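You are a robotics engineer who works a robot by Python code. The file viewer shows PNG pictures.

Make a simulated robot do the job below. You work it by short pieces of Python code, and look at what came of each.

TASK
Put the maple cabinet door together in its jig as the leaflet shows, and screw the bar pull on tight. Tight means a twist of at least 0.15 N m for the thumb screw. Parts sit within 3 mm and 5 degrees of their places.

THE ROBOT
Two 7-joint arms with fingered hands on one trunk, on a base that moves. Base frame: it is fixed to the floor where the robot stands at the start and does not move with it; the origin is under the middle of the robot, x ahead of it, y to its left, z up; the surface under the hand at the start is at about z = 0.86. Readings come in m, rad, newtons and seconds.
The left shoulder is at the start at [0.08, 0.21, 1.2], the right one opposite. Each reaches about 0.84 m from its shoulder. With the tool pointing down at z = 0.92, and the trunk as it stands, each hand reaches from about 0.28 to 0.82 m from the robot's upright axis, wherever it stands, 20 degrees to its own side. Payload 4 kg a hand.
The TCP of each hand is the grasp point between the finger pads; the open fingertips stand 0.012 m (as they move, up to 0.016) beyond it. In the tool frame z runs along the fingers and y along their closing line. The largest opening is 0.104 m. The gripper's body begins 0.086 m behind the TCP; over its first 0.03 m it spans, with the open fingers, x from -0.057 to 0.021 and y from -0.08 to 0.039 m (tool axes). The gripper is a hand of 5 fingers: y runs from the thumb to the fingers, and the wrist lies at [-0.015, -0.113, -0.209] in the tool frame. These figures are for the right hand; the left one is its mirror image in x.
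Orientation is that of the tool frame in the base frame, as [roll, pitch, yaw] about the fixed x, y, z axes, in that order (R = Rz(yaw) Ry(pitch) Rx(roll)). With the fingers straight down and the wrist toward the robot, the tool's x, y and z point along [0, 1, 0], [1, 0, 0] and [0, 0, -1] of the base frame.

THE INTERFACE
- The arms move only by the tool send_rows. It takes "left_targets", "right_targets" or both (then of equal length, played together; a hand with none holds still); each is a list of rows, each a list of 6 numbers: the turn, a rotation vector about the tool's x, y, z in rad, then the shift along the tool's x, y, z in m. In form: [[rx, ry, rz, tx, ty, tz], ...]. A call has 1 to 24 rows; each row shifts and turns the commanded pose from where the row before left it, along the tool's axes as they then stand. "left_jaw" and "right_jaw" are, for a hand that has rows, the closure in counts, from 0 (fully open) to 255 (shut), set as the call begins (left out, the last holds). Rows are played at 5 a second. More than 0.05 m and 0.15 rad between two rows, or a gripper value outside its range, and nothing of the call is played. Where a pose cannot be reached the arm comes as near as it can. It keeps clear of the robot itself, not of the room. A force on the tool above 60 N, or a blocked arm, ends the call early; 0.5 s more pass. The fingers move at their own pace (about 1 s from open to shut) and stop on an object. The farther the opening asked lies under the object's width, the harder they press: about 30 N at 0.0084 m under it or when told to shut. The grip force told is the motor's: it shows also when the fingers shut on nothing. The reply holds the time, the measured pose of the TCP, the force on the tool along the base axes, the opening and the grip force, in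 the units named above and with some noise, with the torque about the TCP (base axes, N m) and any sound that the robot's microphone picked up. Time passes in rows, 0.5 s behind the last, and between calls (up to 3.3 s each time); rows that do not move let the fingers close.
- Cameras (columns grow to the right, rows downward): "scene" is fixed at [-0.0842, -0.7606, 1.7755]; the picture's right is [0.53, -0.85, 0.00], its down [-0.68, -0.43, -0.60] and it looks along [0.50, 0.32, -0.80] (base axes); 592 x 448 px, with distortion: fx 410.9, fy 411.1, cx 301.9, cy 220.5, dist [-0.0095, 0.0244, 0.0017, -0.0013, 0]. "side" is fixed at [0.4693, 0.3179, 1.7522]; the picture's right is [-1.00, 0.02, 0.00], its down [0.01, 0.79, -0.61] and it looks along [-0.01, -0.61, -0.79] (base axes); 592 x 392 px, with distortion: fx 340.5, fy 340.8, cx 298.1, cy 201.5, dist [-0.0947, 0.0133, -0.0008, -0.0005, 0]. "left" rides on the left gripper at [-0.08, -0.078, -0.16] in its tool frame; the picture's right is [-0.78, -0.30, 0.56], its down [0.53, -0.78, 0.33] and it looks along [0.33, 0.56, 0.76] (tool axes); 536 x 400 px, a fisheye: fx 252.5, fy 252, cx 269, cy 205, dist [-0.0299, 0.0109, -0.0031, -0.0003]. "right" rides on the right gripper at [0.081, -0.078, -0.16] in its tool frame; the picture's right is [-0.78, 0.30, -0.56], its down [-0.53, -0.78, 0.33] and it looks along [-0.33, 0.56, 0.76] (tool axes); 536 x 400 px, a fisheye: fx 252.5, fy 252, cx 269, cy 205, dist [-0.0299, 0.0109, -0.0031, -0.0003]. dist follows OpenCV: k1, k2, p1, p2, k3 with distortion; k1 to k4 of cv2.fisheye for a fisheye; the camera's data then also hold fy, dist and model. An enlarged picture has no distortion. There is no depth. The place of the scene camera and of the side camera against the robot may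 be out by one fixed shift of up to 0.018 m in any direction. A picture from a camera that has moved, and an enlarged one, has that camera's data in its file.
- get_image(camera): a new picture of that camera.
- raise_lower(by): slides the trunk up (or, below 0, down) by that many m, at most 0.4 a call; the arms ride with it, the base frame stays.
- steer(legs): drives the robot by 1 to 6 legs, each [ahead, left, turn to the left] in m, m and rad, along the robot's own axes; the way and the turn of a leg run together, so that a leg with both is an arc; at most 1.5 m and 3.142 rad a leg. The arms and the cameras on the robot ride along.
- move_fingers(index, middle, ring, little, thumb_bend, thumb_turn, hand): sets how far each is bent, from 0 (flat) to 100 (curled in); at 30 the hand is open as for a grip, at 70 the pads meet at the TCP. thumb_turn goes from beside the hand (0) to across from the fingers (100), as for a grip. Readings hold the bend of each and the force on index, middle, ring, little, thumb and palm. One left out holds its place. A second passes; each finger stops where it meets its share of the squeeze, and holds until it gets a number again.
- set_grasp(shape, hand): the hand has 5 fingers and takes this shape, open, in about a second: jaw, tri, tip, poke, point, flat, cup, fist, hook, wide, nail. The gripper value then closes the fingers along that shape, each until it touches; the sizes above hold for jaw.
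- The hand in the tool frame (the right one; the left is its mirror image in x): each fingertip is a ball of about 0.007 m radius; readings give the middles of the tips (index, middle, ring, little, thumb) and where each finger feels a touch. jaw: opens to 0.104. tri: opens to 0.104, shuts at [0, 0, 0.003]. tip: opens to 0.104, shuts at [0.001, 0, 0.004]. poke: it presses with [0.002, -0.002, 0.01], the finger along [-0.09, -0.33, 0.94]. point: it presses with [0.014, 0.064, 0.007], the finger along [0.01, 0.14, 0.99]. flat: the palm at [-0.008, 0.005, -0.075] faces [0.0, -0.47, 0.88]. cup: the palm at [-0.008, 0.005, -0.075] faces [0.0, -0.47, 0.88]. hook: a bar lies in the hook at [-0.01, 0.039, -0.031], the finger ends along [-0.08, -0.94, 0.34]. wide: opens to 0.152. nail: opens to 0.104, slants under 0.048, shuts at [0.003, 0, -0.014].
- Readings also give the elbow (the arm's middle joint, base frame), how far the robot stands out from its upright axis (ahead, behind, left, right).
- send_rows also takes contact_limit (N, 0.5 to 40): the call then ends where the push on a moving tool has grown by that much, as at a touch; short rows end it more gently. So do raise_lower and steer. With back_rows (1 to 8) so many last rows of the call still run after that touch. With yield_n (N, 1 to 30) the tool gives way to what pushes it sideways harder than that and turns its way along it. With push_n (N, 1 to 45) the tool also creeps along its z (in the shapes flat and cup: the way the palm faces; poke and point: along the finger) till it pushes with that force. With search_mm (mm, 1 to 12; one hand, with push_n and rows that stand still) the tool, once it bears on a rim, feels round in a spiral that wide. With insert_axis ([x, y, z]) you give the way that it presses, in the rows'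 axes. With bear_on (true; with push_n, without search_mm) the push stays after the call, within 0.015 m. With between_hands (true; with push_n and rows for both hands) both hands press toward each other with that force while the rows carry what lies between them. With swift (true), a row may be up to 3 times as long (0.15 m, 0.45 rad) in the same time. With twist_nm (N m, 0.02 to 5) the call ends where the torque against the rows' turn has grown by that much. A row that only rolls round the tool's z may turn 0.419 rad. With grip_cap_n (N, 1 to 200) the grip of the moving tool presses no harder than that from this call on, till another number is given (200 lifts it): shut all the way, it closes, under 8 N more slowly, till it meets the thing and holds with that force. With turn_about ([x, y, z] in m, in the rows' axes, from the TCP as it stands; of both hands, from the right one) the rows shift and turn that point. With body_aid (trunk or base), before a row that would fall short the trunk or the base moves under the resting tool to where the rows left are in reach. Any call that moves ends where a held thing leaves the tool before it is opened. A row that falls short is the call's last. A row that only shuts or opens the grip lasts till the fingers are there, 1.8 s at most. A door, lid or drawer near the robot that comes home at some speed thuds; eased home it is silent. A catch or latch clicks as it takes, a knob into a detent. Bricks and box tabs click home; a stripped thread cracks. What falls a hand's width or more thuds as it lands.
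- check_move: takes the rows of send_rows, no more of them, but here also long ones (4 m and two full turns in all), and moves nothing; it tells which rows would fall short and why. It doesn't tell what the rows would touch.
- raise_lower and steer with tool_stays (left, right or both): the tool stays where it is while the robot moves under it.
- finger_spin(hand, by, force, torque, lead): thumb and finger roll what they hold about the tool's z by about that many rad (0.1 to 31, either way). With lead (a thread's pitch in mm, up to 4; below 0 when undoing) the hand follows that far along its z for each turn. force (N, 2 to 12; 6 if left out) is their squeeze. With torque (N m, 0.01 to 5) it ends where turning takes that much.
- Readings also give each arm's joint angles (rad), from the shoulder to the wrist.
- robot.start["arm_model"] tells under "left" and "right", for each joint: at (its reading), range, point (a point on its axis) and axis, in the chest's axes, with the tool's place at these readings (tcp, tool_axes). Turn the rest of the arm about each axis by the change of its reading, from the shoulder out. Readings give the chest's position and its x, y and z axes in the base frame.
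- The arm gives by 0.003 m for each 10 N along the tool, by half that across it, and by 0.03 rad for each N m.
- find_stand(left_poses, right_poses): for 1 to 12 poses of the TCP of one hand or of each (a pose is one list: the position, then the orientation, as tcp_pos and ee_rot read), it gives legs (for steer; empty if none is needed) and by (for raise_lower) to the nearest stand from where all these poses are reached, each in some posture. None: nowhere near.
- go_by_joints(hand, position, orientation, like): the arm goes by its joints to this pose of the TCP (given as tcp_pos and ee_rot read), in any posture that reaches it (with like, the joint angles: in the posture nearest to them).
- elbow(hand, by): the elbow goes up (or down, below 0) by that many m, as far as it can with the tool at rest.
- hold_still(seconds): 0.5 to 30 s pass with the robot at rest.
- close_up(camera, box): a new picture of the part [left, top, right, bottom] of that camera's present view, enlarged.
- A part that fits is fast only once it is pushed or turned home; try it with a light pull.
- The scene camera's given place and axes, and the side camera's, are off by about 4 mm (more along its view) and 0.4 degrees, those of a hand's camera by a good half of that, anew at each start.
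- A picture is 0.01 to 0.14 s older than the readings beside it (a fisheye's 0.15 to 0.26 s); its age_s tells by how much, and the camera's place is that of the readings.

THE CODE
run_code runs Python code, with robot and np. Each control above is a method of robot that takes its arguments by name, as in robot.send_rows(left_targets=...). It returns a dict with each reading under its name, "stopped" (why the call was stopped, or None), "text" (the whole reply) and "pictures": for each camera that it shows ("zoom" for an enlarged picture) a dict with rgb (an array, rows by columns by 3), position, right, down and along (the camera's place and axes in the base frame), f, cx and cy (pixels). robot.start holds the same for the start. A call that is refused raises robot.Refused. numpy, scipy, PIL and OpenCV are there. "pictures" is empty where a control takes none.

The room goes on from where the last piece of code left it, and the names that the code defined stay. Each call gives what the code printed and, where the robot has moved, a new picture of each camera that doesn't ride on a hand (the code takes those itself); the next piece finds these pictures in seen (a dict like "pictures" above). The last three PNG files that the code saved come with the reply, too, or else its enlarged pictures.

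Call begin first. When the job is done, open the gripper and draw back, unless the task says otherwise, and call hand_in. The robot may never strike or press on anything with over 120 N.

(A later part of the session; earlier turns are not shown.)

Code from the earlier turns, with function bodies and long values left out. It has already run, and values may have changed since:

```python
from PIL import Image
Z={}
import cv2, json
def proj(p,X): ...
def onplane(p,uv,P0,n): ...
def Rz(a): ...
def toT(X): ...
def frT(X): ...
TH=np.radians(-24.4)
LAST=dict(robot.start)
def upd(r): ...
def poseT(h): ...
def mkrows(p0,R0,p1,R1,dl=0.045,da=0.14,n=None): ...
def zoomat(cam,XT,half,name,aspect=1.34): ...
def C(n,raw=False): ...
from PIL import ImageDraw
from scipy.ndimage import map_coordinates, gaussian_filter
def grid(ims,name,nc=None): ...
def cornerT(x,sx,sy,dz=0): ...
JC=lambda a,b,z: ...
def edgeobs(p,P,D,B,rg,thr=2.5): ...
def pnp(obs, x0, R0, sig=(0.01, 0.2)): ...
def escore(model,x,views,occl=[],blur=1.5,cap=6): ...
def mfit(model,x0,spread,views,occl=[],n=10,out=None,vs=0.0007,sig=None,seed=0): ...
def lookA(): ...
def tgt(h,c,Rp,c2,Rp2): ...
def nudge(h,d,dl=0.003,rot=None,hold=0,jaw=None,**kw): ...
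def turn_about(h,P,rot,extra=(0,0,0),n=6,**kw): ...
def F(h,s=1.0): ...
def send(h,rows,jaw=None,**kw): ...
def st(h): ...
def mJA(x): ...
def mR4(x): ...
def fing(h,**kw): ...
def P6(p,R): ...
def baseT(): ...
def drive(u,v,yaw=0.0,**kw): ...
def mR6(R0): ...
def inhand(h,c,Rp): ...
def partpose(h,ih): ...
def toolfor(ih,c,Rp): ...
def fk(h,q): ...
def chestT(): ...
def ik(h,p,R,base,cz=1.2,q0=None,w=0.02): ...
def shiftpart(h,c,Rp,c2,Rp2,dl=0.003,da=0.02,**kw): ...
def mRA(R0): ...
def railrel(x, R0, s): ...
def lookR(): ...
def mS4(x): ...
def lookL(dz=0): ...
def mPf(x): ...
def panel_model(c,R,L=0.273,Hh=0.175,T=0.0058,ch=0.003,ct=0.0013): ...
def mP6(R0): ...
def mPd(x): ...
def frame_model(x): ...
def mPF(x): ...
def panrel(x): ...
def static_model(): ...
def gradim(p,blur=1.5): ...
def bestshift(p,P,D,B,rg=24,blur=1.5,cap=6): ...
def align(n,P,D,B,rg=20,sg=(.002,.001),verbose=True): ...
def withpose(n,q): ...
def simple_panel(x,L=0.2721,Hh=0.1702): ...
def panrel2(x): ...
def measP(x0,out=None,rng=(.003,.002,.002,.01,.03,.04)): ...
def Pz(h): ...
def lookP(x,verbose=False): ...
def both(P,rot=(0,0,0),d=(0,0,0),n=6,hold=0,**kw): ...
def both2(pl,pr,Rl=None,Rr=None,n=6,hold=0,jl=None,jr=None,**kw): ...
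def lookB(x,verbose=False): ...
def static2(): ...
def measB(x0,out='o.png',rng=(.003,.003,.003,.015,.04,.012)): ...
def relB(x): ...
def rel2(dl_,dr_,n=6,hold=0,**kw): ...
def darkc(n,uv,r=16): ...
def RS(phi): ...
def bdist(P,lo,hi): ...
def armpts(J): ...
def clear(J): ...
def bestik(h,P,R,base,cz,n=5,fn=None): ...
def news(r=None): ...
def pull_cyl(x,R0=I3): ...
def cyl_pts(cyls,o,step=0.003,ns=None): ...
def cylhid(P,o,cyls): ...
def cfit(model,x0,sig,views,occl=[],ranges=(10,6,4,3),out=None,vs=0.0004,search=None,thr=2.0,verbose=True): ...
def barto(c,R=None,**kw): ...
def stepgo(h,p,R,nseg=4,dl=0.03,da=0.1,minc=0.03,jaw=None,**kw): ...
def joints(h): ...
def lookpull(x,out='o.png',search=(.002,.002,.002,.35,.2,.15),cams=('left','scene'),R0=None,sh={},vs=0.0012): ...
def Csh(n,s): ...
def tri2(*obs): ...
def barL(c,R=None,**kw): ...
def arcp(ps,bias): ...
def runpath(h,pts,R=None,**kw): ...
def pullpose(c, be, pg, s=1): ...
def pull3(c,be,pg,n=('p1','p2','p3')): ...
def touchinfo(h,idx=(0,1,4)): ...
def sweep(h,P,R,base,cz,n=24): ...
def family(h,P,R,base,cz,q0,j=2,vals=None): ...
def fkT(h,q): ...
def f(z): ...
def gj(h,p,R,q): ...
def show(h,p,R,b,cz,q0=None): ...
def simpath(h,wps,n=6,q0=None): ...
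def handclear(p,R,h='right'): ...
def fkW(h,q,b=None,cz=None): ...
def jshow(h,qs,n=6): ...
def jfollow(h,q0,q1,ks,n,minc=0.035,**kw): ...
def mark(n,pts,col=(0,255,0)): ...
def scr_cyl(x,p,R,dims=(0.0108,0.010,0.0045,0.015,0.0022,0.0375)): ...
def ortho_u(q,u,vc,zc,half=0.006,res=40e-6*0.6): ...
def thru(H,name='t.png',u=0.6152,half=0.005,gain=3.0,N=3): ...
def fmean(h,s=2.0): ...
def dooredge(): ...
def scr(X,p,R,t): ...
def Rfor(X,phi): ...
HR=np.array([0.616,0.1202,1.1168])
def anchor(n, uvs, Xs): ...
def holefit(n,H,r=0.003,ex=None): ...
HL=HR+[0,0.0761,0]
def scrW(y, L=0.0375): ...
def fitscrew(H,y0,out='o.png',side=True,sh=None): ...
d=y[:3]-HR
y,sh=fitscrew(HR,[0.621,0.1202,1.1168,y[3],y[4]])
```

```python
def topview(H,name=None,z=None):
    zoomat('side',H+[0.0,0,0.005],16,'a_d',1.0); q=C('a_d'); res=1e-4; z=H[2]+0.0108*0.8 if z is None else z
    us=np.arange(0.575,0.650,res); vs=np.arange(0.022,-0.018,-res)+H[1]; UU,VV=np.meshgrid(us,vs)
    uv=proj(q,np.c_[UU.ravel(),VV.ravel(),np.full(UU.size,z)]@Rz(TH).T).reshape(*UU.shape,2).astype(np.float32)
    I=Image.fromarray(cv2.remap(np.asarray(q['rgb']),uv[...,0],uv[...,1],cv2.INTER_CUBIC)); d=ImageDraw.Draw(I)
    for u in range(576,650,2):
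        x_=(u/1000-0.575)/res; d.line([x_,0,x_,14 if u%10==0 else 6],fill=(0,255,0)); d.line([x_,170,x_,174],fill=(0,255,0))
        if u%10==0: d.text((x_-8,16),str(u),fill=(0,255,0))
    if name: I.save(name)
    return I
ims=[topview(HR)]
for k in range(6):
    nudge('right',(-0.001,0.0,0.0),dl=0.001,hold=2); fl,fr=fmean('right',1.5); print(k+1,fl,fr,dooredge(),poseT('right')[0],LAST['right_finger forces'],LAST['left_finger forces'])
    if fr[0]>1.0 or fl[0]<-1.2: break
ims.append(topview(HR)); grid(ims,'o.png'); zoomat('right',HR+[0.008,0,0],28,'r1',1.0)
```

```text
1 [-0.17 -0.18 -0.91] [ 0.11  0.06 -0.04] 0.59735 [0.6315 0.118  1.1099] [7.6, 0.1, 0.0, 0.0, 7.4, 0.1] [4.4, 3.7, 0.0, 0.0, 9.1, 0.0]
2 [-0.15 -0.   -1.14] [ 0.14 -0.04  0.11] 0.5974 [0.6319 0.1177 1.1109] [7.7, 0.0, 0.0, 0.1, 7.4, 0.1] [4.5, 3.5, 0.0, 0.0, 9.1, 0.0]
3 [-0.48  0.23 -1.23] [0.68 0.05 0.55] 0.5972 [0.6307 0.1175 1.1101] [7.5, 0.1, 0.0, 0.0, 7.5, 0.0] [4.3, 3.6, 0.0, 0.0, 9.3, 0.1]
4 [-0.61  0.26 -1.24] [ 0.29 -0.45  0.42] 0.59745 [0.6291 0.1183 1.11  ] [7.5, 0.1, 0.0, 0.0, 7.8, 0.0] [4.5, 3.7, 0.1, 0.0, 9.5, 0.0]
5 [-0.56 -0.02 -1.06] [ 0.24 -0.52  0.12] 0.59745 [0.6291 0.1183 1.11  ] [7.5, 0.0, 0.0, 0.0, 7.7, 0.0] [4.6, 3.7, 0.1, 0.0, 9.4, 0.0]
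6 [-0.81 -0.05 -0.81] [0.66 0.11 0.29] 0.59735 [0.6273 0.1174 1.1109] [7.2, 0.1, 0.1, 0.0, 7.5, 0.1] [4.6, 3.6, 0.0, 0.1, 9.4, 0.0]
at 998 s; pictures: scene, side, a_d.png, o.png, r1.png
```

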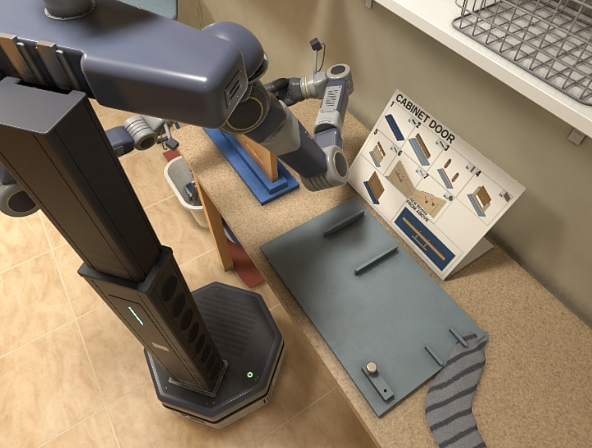

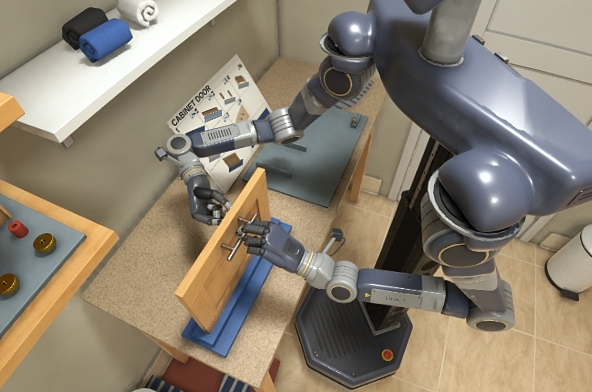

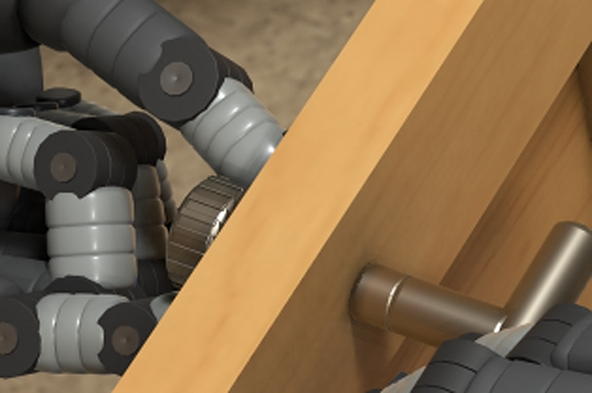

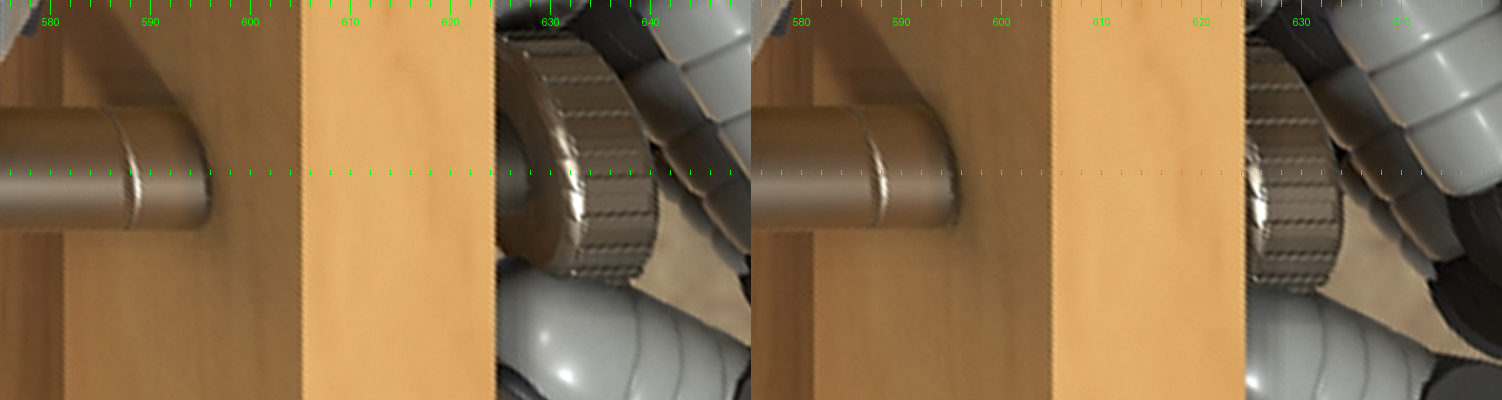

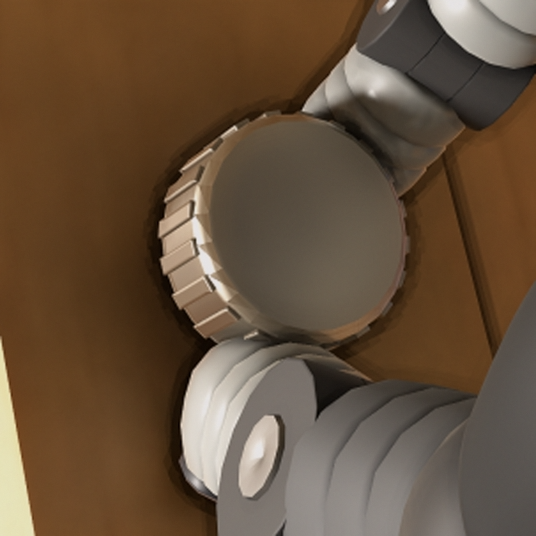

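```python
ims=[]
for k in range(2):
    nudge('right',(-0.0008,0.0,0.0),dl=0.001,hold=2); fl,fr=fmean('right',2); print(k+1,fl,fr,dooredge(),poseT('right')[0],LAST['right_finger forces'],LAST['left_finger forces'])
    ims.append(topview(HR)); touchinfo('right',(0,4))
    if fr[0]>1.4 or fl[0]<-1.6: break
grid(ims,'o.png'); zoomat('right',HR+[0.008,0,0],28,'r1',1.0)
```

```text
1 [-0.73 -0.21 -0.66] [0.66 0.42 0.49] 0.59735 [0.6273 0.1174 1.111 ] [7.2, 0.0, 0.1, 0.1, 7.4, 0.0] [4.7, 3.7, 0.0, 0.1, 9.4, 0.0]
0: tip [-0.6 12.9  3.5] d [ 3.2 -3.9  0.3] ang 4 | 4: tip [  0.6 -17.2   3.3] d [ 0.8  5.9 -0.2] ang -2 [7.2, 0.0, 0.1, 0.1, 7.4, 0.0]
2 [-2.02  0.4  -0.82] [ 2.   -0.09  1.26] 0.5971 [0.626  0.1177 1.109 ] [6.9, 0.0, 0.0, 0.0, 8.1, 0.0] [4.4, 3.7, 0.1, 0.0, 9.9, 0.1]
0: tip [-0.6 12.9  3.5] d [ 2.1 -3.7 -0.2] ang -3 | 4: tip [  1.2 -16.5   3. ] d [1.1 5.  0.3] ang 3 [6.9, 0.0, 0.0, 0.0, 8.1, 0.0]
at 1003 s; pictures: scene, side, a_d.png, o.png, r1.png
```

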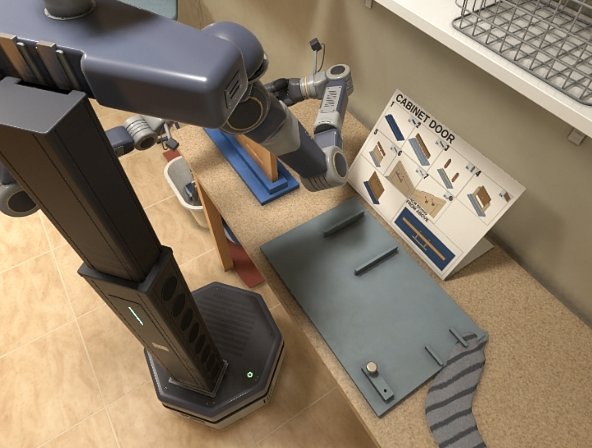

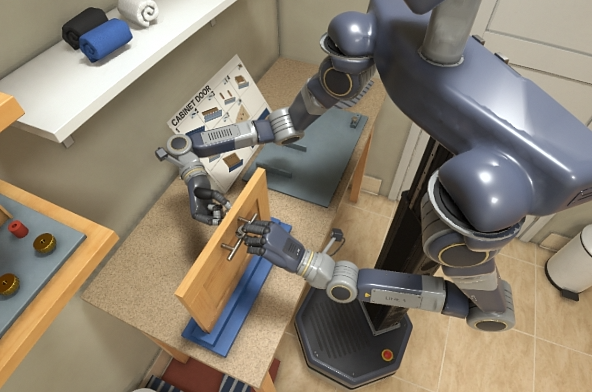

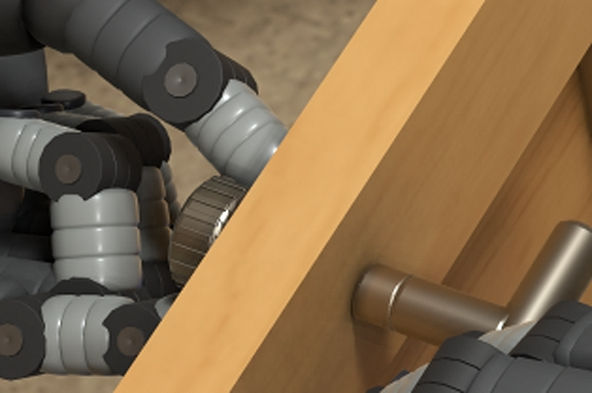

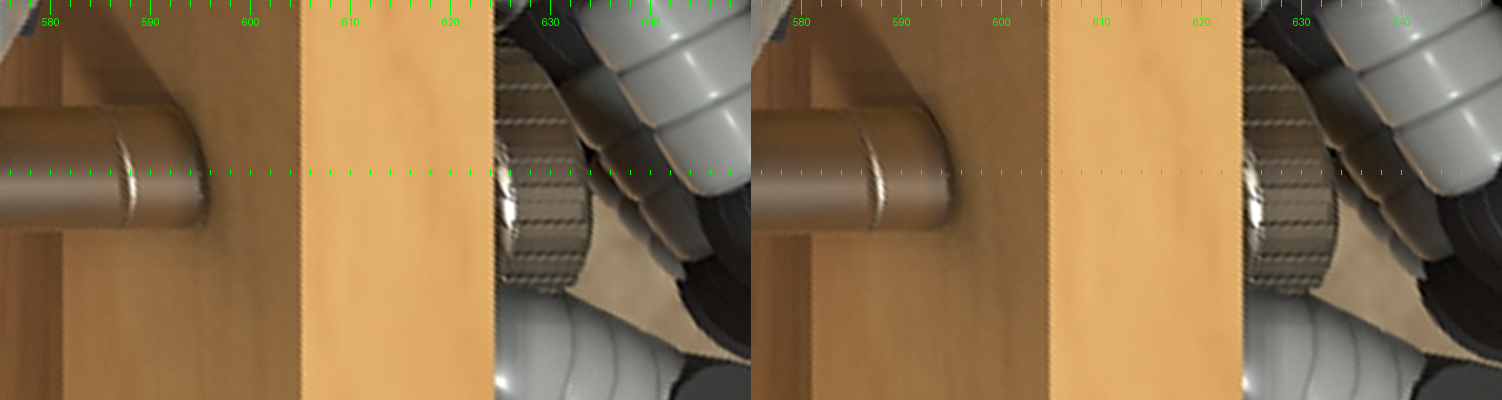

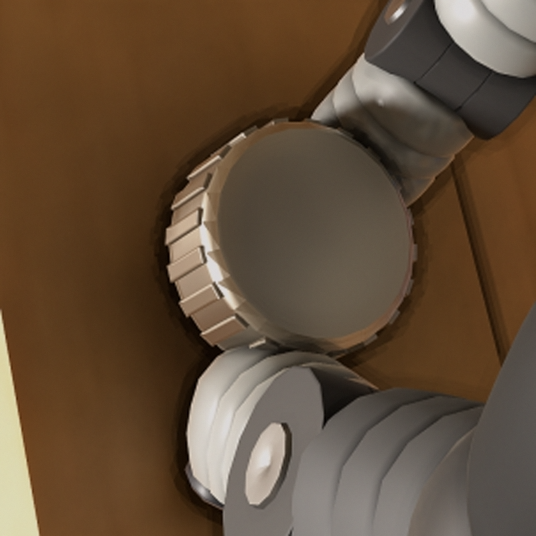

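```python
def headfit(n,uv0,u):
    # centre of the head's top face in the right camera, on the plane u
    q=C(n); X0=toT(onplane(q,uv0,frT(np.array([u,0,0])),frT(np.array([1.,0,0])))) if False else None
nudge('right',(0.0008,0,0),dl=0.001,hold=2); print(fmean('right',1))
r=send('right',[[0.]*6]*5,jaw=170); st('right'); print(LAST['right_fingertips'],fmean('right',1))
I0=topview(HR); zoomat('right',HR+[0.012,0,0],32,'r1',1.0); grid([I0,Image.open('r1.png')],'o.png')
```

```text
(array([-0.8 ,  0.37, -0.76]), array([ 0.88, -0.26,  1.61]))
R [0.6262 0.1178 1.1087] y [-0.005  0.822 -0.569] z [-0.991  0.072  0.113] F [ 0.1  0.4 -0.4] M [0.   0.02 0.01] op 0.0334 g 0.0 [0.0, 0.0, 0.0, 0.0, 0.2, 0.1] 
[[0.0004, 0.0259, 0.0041], [-0.009, -0.0044, -0.0464], [-0.0244, -0.0074, -0.0543], [-0.0364, -0.0093, -0.0622], [-0.0002, -0.0264, 0.0034]] (array([-0.55,  0.07, -1.12]), array([-0.09,  0.11,  0.21]))
at 1008 s; pictures: scene, side, a_d.png, r1.png, o.png
```

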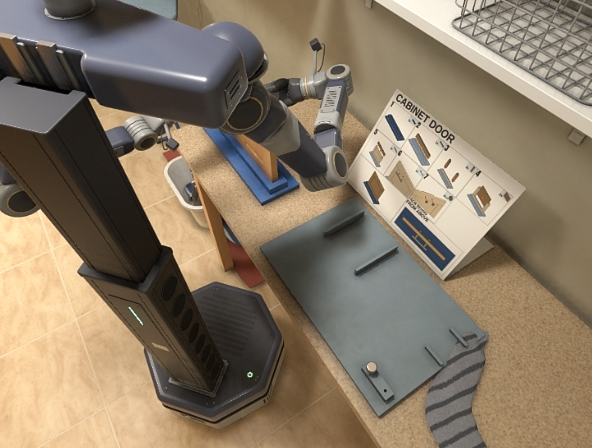

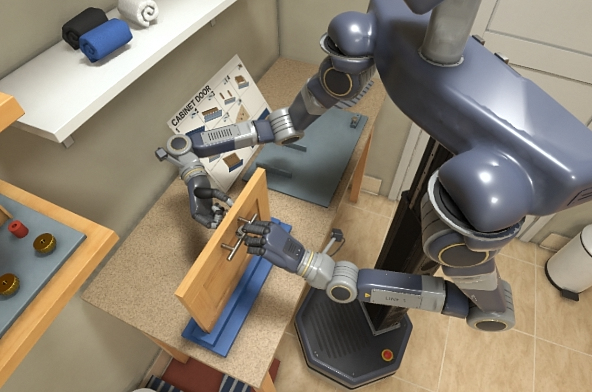

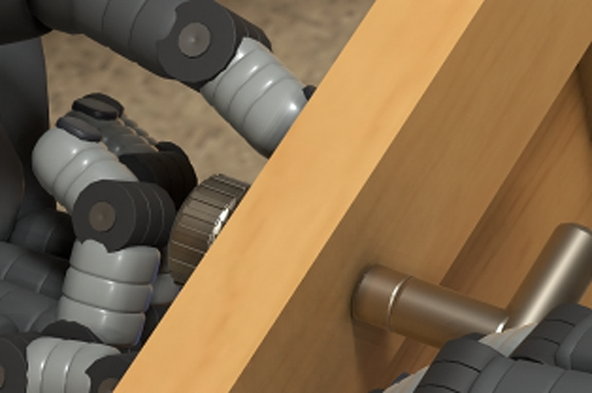

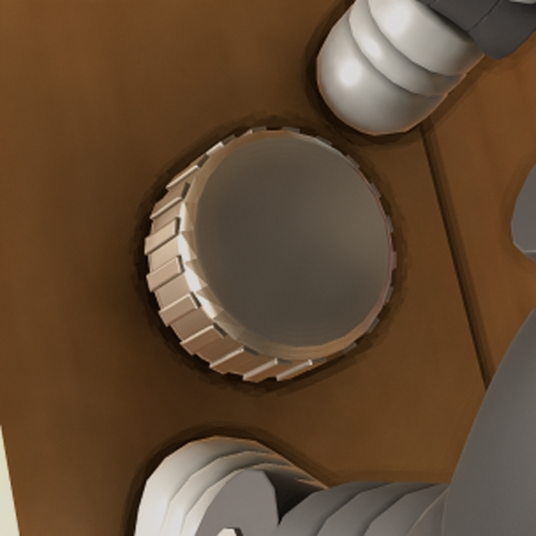

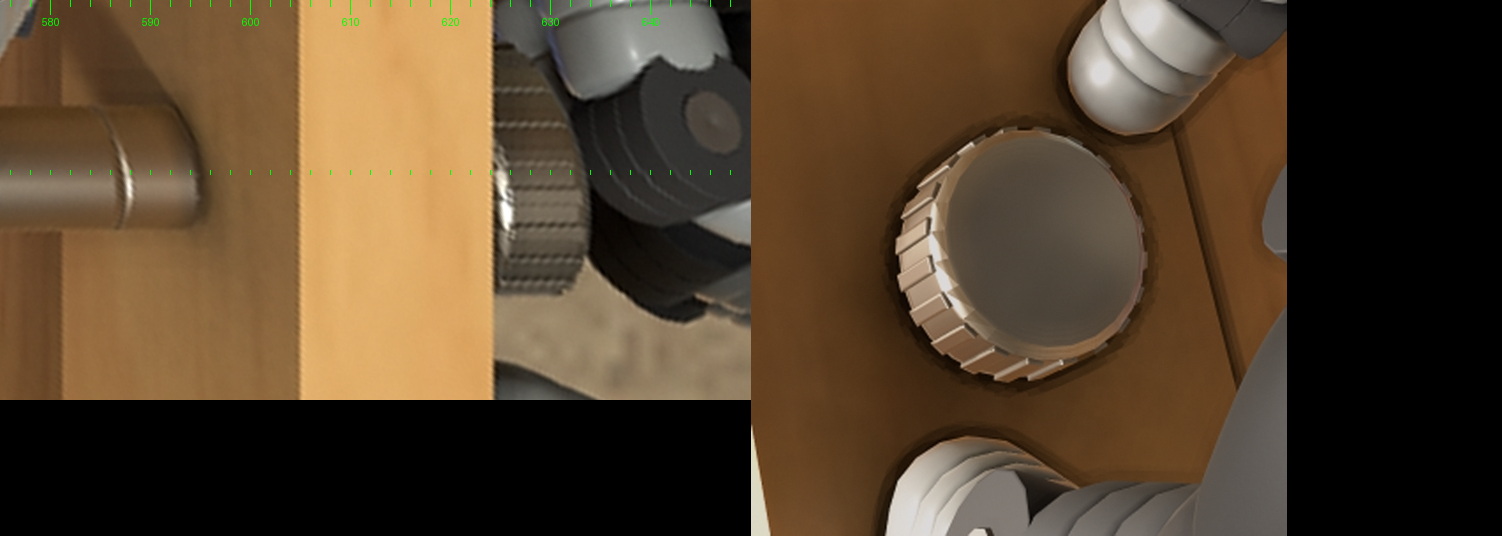

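```python
def toolpt(n,uv,z0):
    q=C(n); pb,Rb=Z[n]['tcp']; X=onplane(q,uv,pb+Rb@[0,0,z0],Rb[:,2]); return Rb.T@(X-pb)
def headtool(n,z0,g=None,r=0.0098):
    # head top-face centre in the tool frame, by fitting its rim in the right camera (plane z=z0 in the tool frame)
    q=C(n); pb,Rb=Z[n]['tcp']; res=5e-5; gg=(np.arange(700)-349.5)*res; XX,YY=np.meshgrid(gg,-gg)
    uv=proj(q,pb+np.c_[XX.ravel(),YY.ravel(),np.full(XX.size,z0)]@Rb.T).reshape(700,700,2).astype(np.float32)
    I=Image.fromarray(cv2.remap(np.asarray(q['rgb']),uv[...,0],uv[...,1],cv2.INTER_CUBIC)); d=ImageDraw.Draw(I)
    d.ellipse([350-216,350-216,350+216,350+216],outline=(0,255,0)); d.line([340,350,360,350],fill=(0,255,0)); d.line([350,340,350,360],fill=(0,255,0)); return I
hT=toolpt('r1',(293,238),-0.0033); print(hT)
p,R=poseT('right'); R35=RS(35); dW=R@hT-R35@np.array([0.0003,-0.0004,-0.001]); print(dW)
r=send('right',mkrows(p,R,p+dW,R35,n=8)+[[0.]*6]*3); st('right'); print(fmean('right',1),clear(joints('right')))
zoomat('right',HR+[0.012,0,0],32,'r1',1.0); grid([topview(HR),headtool('r1',-0.001)],'o.png')
```

```text
[ 0.0064  0.0005 -0.0033]
[0.0031 0.0039 0.0041]
R [0.6306 0.1212 1.1138] y [-0.002  0.818 -0.575] z [-1.    -0.002  0.001] F [-0.4  0.2  1.2] M [-0.01  0.02  0.  ] op 0.0334 g 0.1 [0.0, 0.1, 0.1, 0.1, 0.1, 0.0] 
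(array([-0.15,  0.13, -1.13]), array([ 0.15, -0.21,  0.  ])) (np.float64(0.08405384573667128), 'door')
at 1011 s; pictures: scene, side, r1.png, a_d.png, o.png
```

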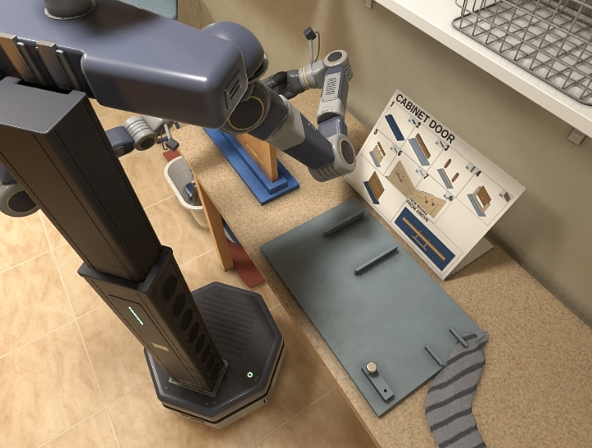

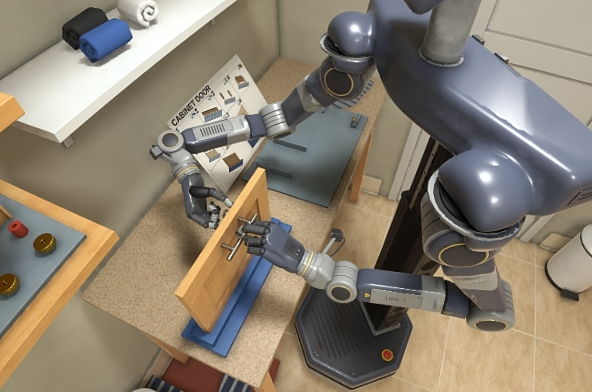

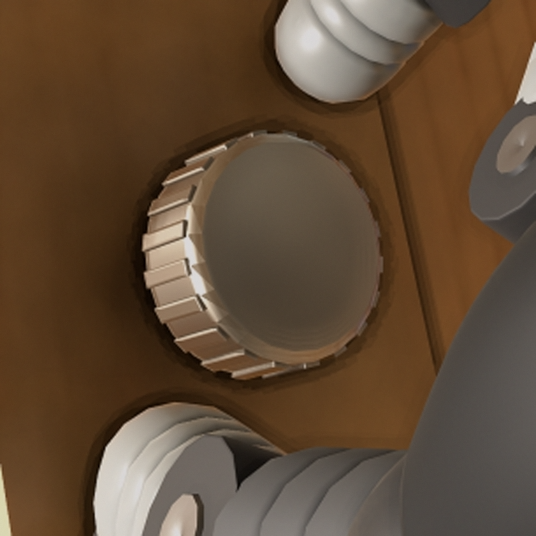

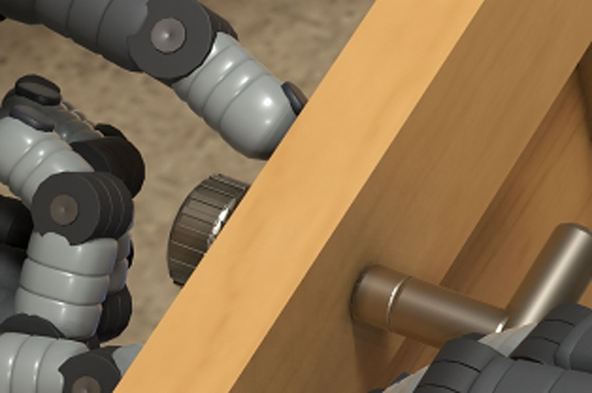

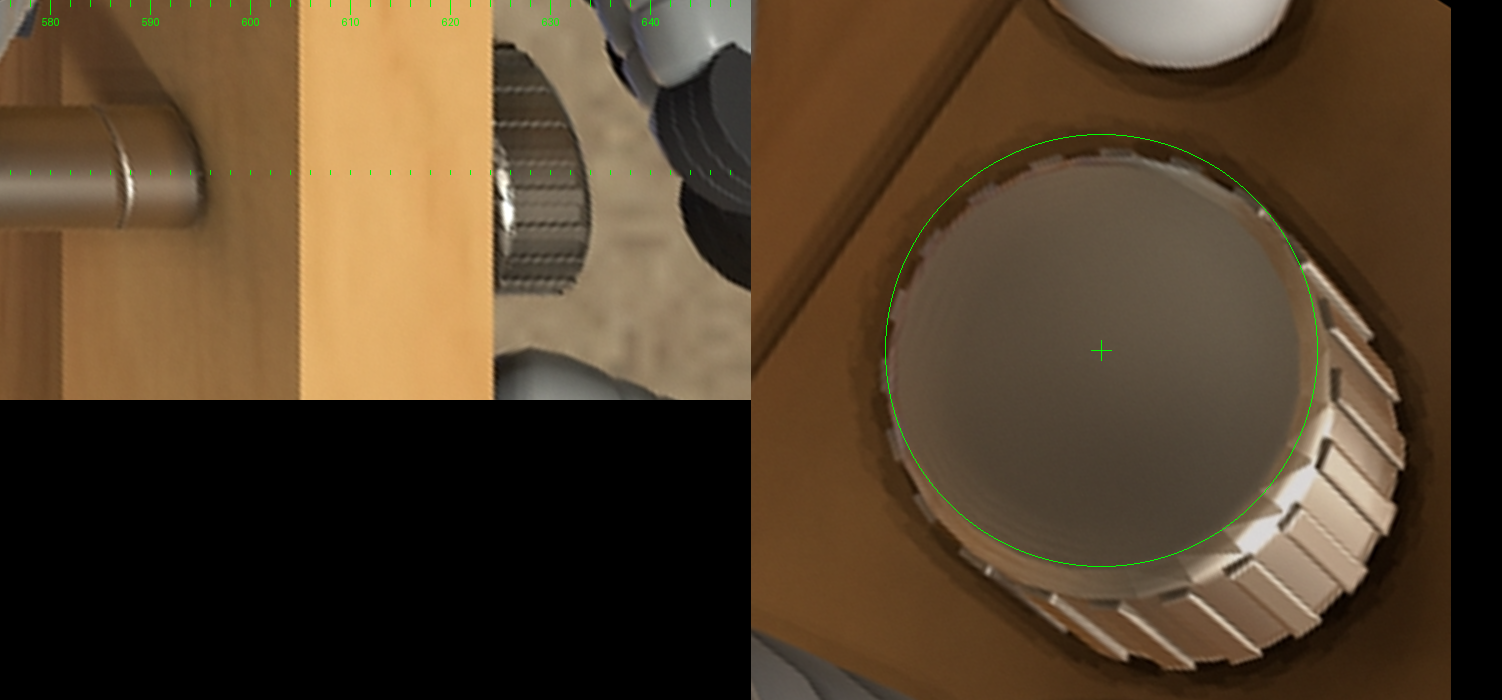

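```python
r=send('right',[[0.]*6]*8,jaw=255,grip_cap_n=5); st('right'); touchinfo('right',(0,4)); print(fmean('right',1.5),dooredge()); touchinfo('right',(0,4))
zoomat('right',HR+[0.012,0,0],32,'r1',1.0); grid([topview(HR),headtool('r1',-0.001)],'o.png')
```

```text
R [0.6306 0.1212 1.1137] y [-0.002  0.818 -0.575] z [-1.    -0.002  0.001] F [-0.3  0.2  0.6] M [-0.03  0.01  0.01] op 0.0149 g 5.7 [6.0, 0.0, 0.1, 0.1, 5.7, 0.0] 
0: tip [ 0.8 13.7  4. ] d [ 1.2 -4.8 -0.1] ang -1 | 4: tip [ -0.7 -18.5   3.3] d [1.8 5.5 0.2] ang 2 [6.0, 0.0, 0.1, 0.1, 5.7, 0.0]
(array([-0.14, -0.04, -0.89]), array([ 0.  , -0.03,  0.12])) 0.59705
0: tip [ 0.8 13.7  4. ] d [ 1.5 -4.4  0.5] ang 6 | 4: tip [ -0.7 -18.5   3.3] d [1.9 5.5 0. ] ang 0 [6.0, 0.0, 0.0, 0.0, 5.6, 0.0]
at 1015 s; pictures: scene, side, r1.png, a_d.png, o.png
```

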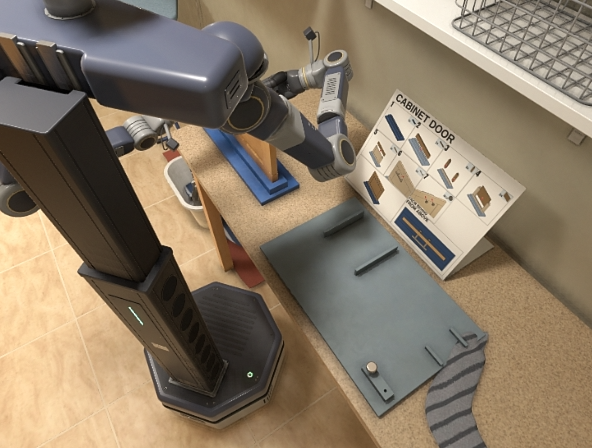

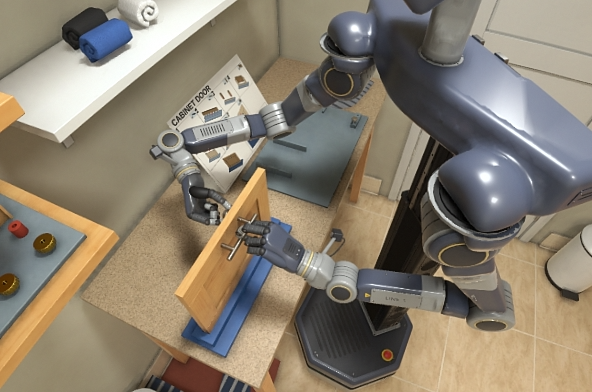

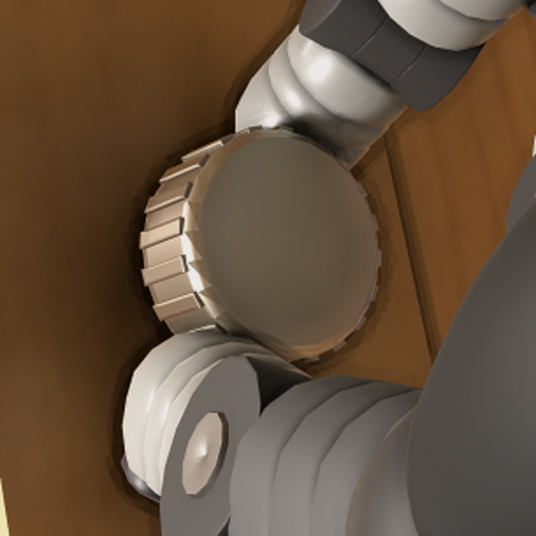

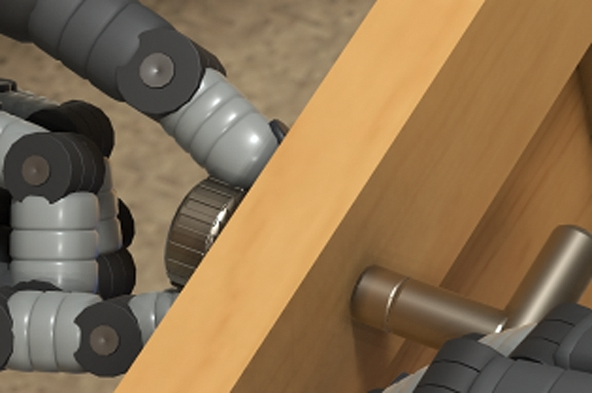

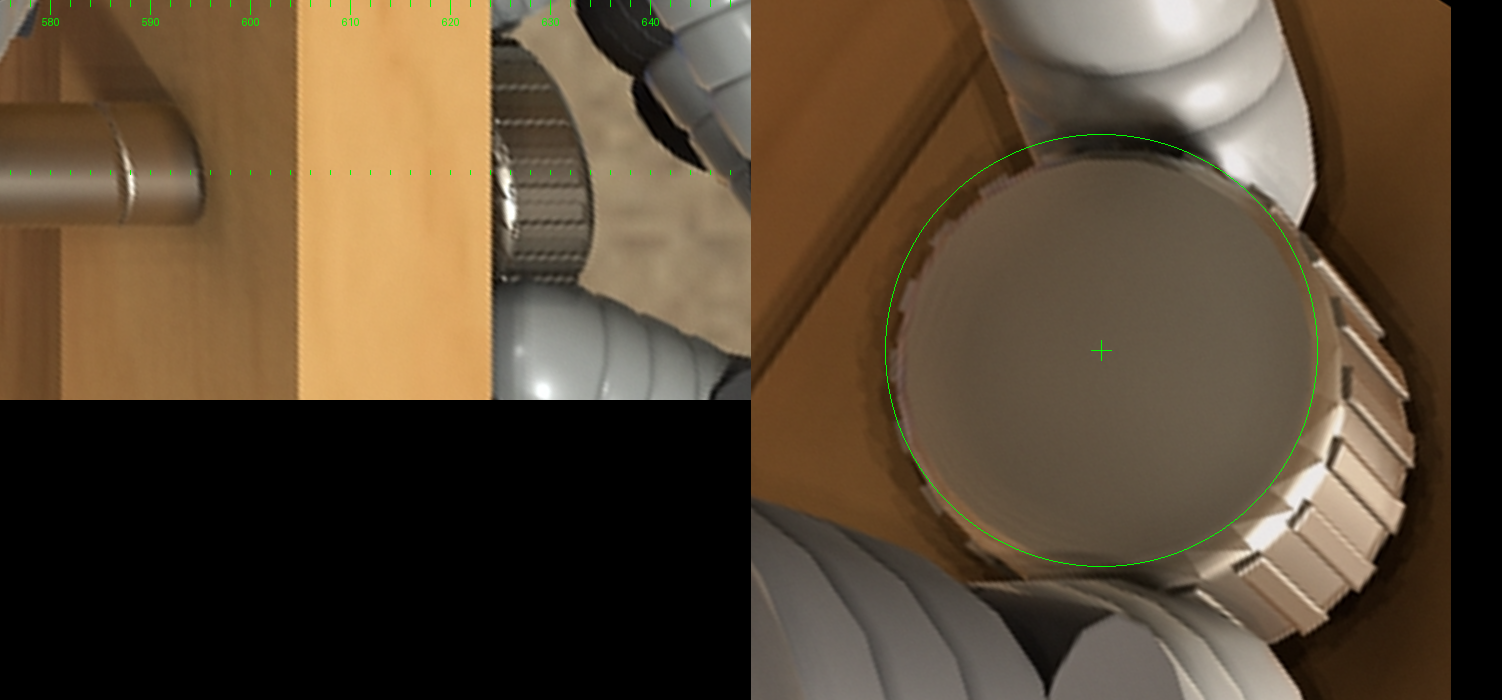

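```python
def headc(n,z0=-0.001):
    # pixel of the head's top-face centre, from a circle fit on the rectified picture (far-side silhouette + near chamfer)
    q=C(n); pb,Rb=Z[n]['tcp']; res=5e-5; gg=(np.arange(800)-399.5)*res; XX,YY=np.meshgrid(gg,-gg)
    uv=proj(q,pb+np.c_[XX.ravel(),YY.ravel(),np.full(XX.size,z0)]@Rb.T).reshape(800,800,2).astype(np.float32)
    im=cv2.remap(np.asarray(q['rgb']),uv[...,0],uv[...,1],cv2.INTER_CUBIC).astype(np.float32); g=cv2.GaussianBlur(im,(0,0),3)
    sat=(g[...,0]-g[...,2])/(g[...,0]+1); th=np.radians(np.r_[np.arange(110,215,3),np.arange(35,60,3)]); rr=0.0110/res
    def sc(x_,y_):
        o=map_coordinates(sat,[y_-(rr+10)*np.sin(th),x_+(rr+10)*np.cos(th)],order=1); i=map_coordinates(sat,[y_-(rr-14)*np.sin(th),x_+(rr-14)*np.cos(th)],order=1); return (o-i).sum()
    s,x0,y0=max((sc(x_,y_),x_,y_) for x_ in range(290,510,2) for y_ in range(290,510,2))
    I=Image.fromarray(im.clip(0,255).astype(np.uint8)); d=ImageDraw.Draw(I); d.ellipse([x0-rr,y0-rr,x0+rr,y0+rr],outline=(0,255,0))
    t=np.array([(x0-399.5)*res,-(y0-399.5)*res,z0]); return t,proj(q,pb+Rb@t)[0],I
zoomat('right',(HR+HL)/2+[0.008,0,0],68,'a_w',1.0)
t,uvh,I=headc('a_w'); X,uvl,s=holefit('a_w',HL-[0.0004,0,0]); print(t,uvh,X,uvl,s)
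Hh=np.array([0.6328,0.1202,1.1168]); sh=anchor('a_w',[uvh,uvl],[Hh,HL-[0.0004,0,0]]); pb,Rb=Z['a_w']['tcp']; print('shift',sh,'head in tool',Rb.T@(frT(Hh)-pb-frT(sh)))
I.save('o.png')
```

```text
[ 0.0003 -0.0013 -0.001 ] [328.5315 427.5244] [0.6156 0.1966 1.1166] [224.9995 127.7317] 70.81319
shift [-0.0011  0.0001  0.0001] head in tool [ 0.0018 -0.0027 -0.0033]
at 1015 s; pictures: a_w.png, o.png
```

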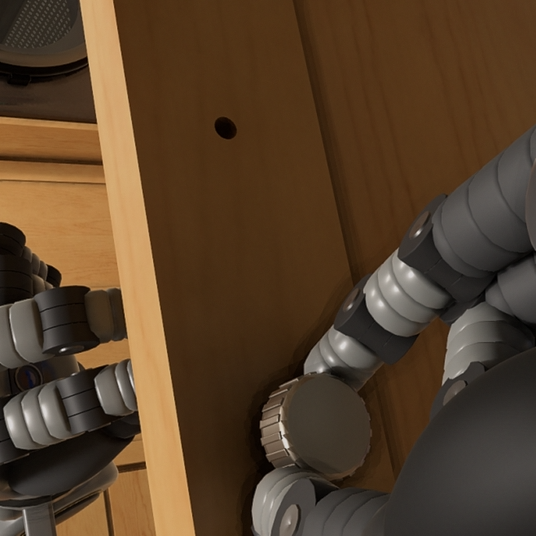

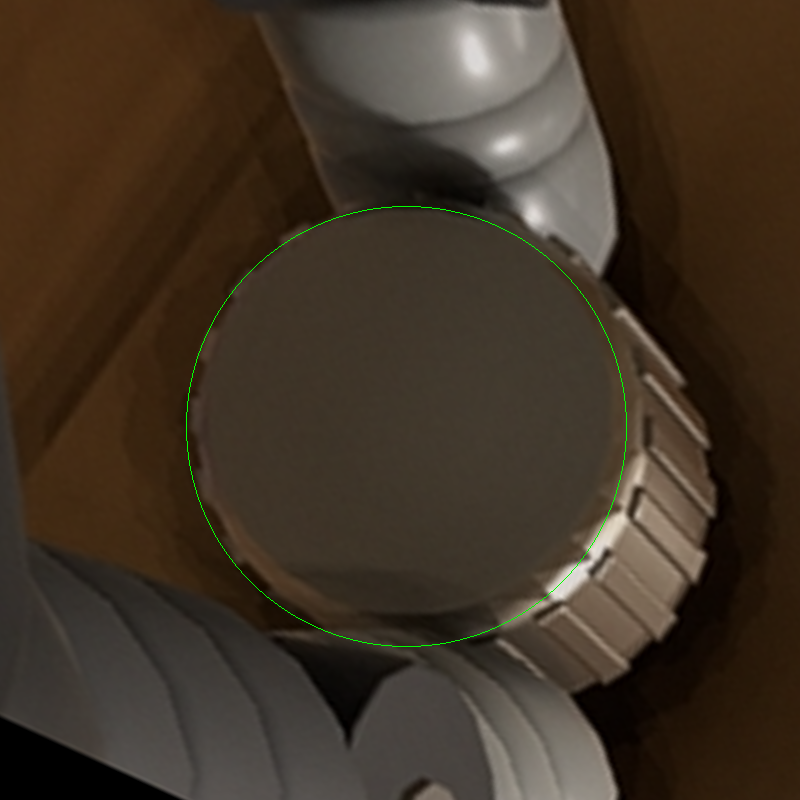

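```python
r=send('right',[[0.]*6]*4,jaw=178)
r=send('right',[[0,0,0,0.001,-0.0009,-0.0011]]*2+[[0.]*6]*3)
r=send('right',[[0.]*6]*8,jaw=255,grip_cap_n=5); st('right'); touchinfo('right',(0,4)); print(fmean('right',1.5),dooredge()); touchinfo('right',(0,4))
def headloc(Hh,Ho):
    zoomat('right',(Hh+Ho)/2,68,'a_w',1.0); t,uvh,I=headc('a_w'); X,uvl,s=holefit('a_w',Ho)
    sh=anchor('a_w',[uvh,uvl],[Hh,Ho]); pb,Rb=Z['a_w']['tcp']; h=Rb.T@(frT(Hh)-pb-frT(sh)); print('img',t,'head in tool',h); return h,I
h,I=headloc(Hh,HL-[0.0004,0,0]); grid([topview(HR),I],'o.png')
```

```text
R [0.6319 0.1207 1.1176] y [ 0.001  0.816 -0.578] z [-1.    -0.002 -0.004] F [ 0.4 -1.7  2.2] M [-0.02  0.01  0.02] op 0.018 g 5.4 [4.0, 0.0, 0.0, 0.0, 5.9, 0.1] 
0: tip [ 0.2 16.6  4.8] d [-0.4 -4.7 -0.7] ang -8 | 4: tip [  0.1 -16.2   3. ] d [-1.9  6.6 -0.1] ang -1 [4.0, 0.0, 0.0, 0.0, 5.9, 0.1]
(array([-0.01,  0.29, -0.82]), array([ 0.2 , -0.74,  1.98])) 0.59725
0: tip [ 0.2 16.6  4.8] d [-0.5 -5.3 -1.2] ang -13 | 4: tip [  0.1 -16.2   3. ] d [-0.7  6.5 -0.4] ang -4 [4.0, 0.1, 0.0, 0.0, 5.9, 0.0]
img [-0.0034  0.0008 -0.001 ] head in tool [-0.0019 -0.0006 -0.0031]
at 1022 s; pictures: scene, side, a_w.png, a_d.png, o.png
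```

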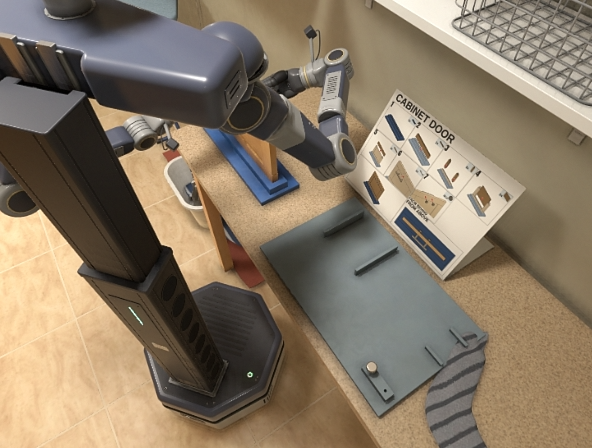

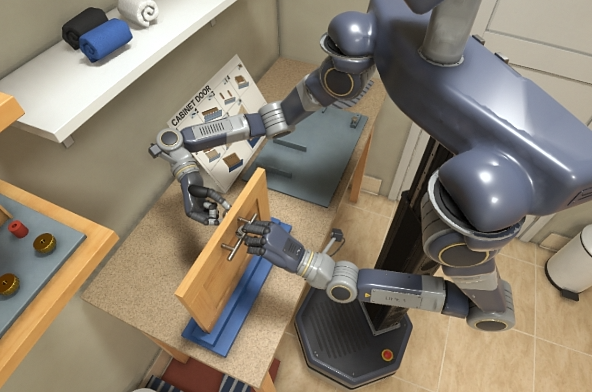

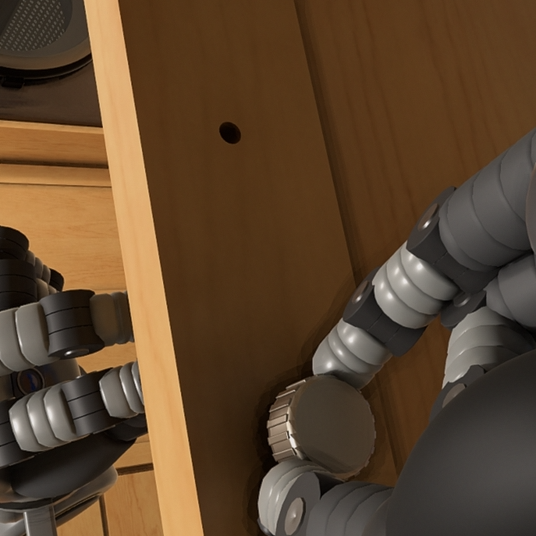

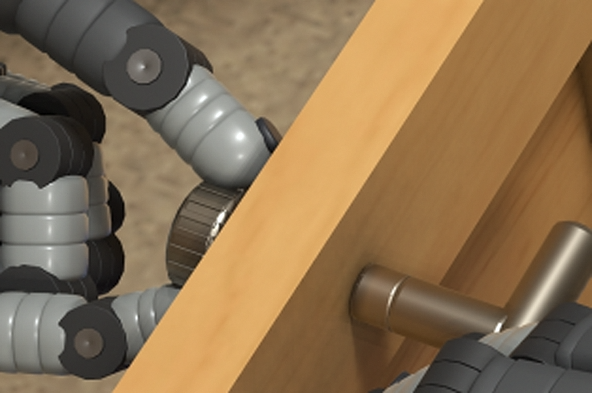

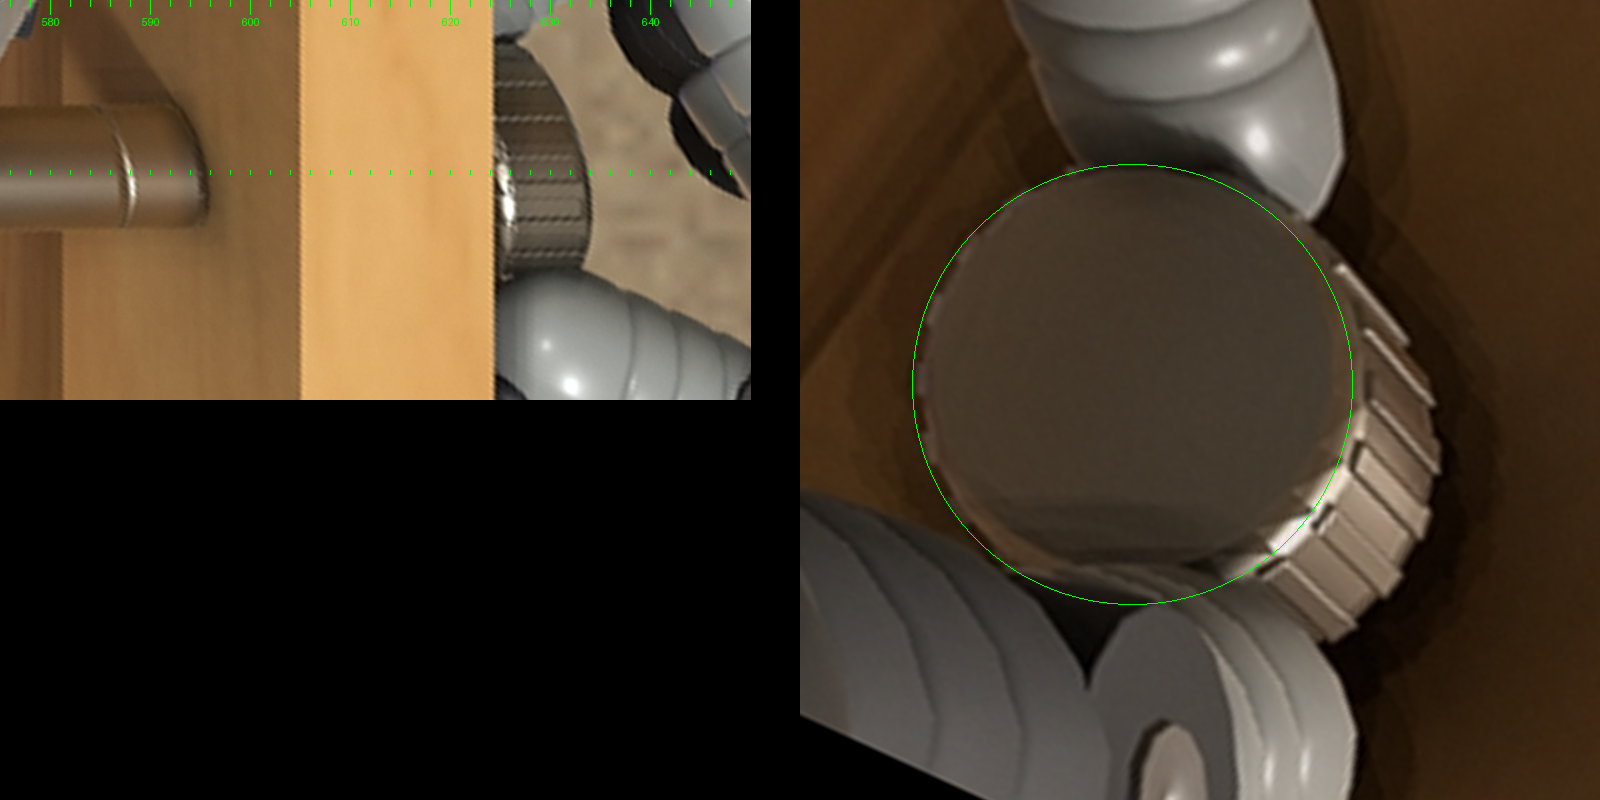

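```python
r=send('right',[[0,0,0,-0.0006,0.0007,0.0]]+[[0.]*6]*3); print(fmean('right',1.5)); touchinfo('right',(0,4))
r=send('right',[[0,0,0,0,0,0.0012]]+[[0.]*6]*3); print(fmean('right',1.5),dooredge()); I0=topview(HR)
r=upd(robot.finger_spin(hand='right',by=6.3,force=5,torque=0.08,lead=0.7)); news(r); st('right'); st('left'); print(fmean('right',1.5),dooredge())
zoomat('right',HR+[0.012,0,0],32,'r1',1.0); grid([I0,topview(HR)],'o.png')
```

```text
(array([-0.19,  0.13, -0.72]), array([-0.17, -1.24,  2.61]))
0: tip [ 0.2 16.6  4.8] d [-0.3 -3.3 -0.1] ang -2 | 4: tip [  0.1 -16.2   3. ] d [-0.6  6.3  0. ] ang 0 [3.6, 0.0, 0.0, 0.0, 6.3, 0.0]
(array([-0.78,  0.54, -0.91]), array([ 0.86, -1.72,  2.63])) 0.59715
  >> fingers rolled: 6.318
  >> strokes: 10
R [0.6305 0.1223 1.1162] y [ 0.002  0.816 -0.578] z [-1.    -0.    -0.004] F [ 0.9  0.2 -0.3] M [-0.01 -0.02  0.03] op 0.0241 g 0.0 [0.1, 0.0, 0.1, 0.0, 0.0, 0.0] 
L [0.5621 0.1558 1.1204] y [ 0.343 -0.001  0.939] z [ 0.938  0.05  -0.342] F [-0.3  0.2 -1.9] M [-0.   -0.01  0.  ] op 0.0079 g 8.8 [4.7, 3.8, 0.1, 0.0, 9.4, 0.0] 
(array([ 0.14,  0.24, -0.98]), array([-0.02, -0.07,  0.  ])) 0.5971
at 1049 s; pictures: scene, side, r1.png, a_d.png, o.png
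```

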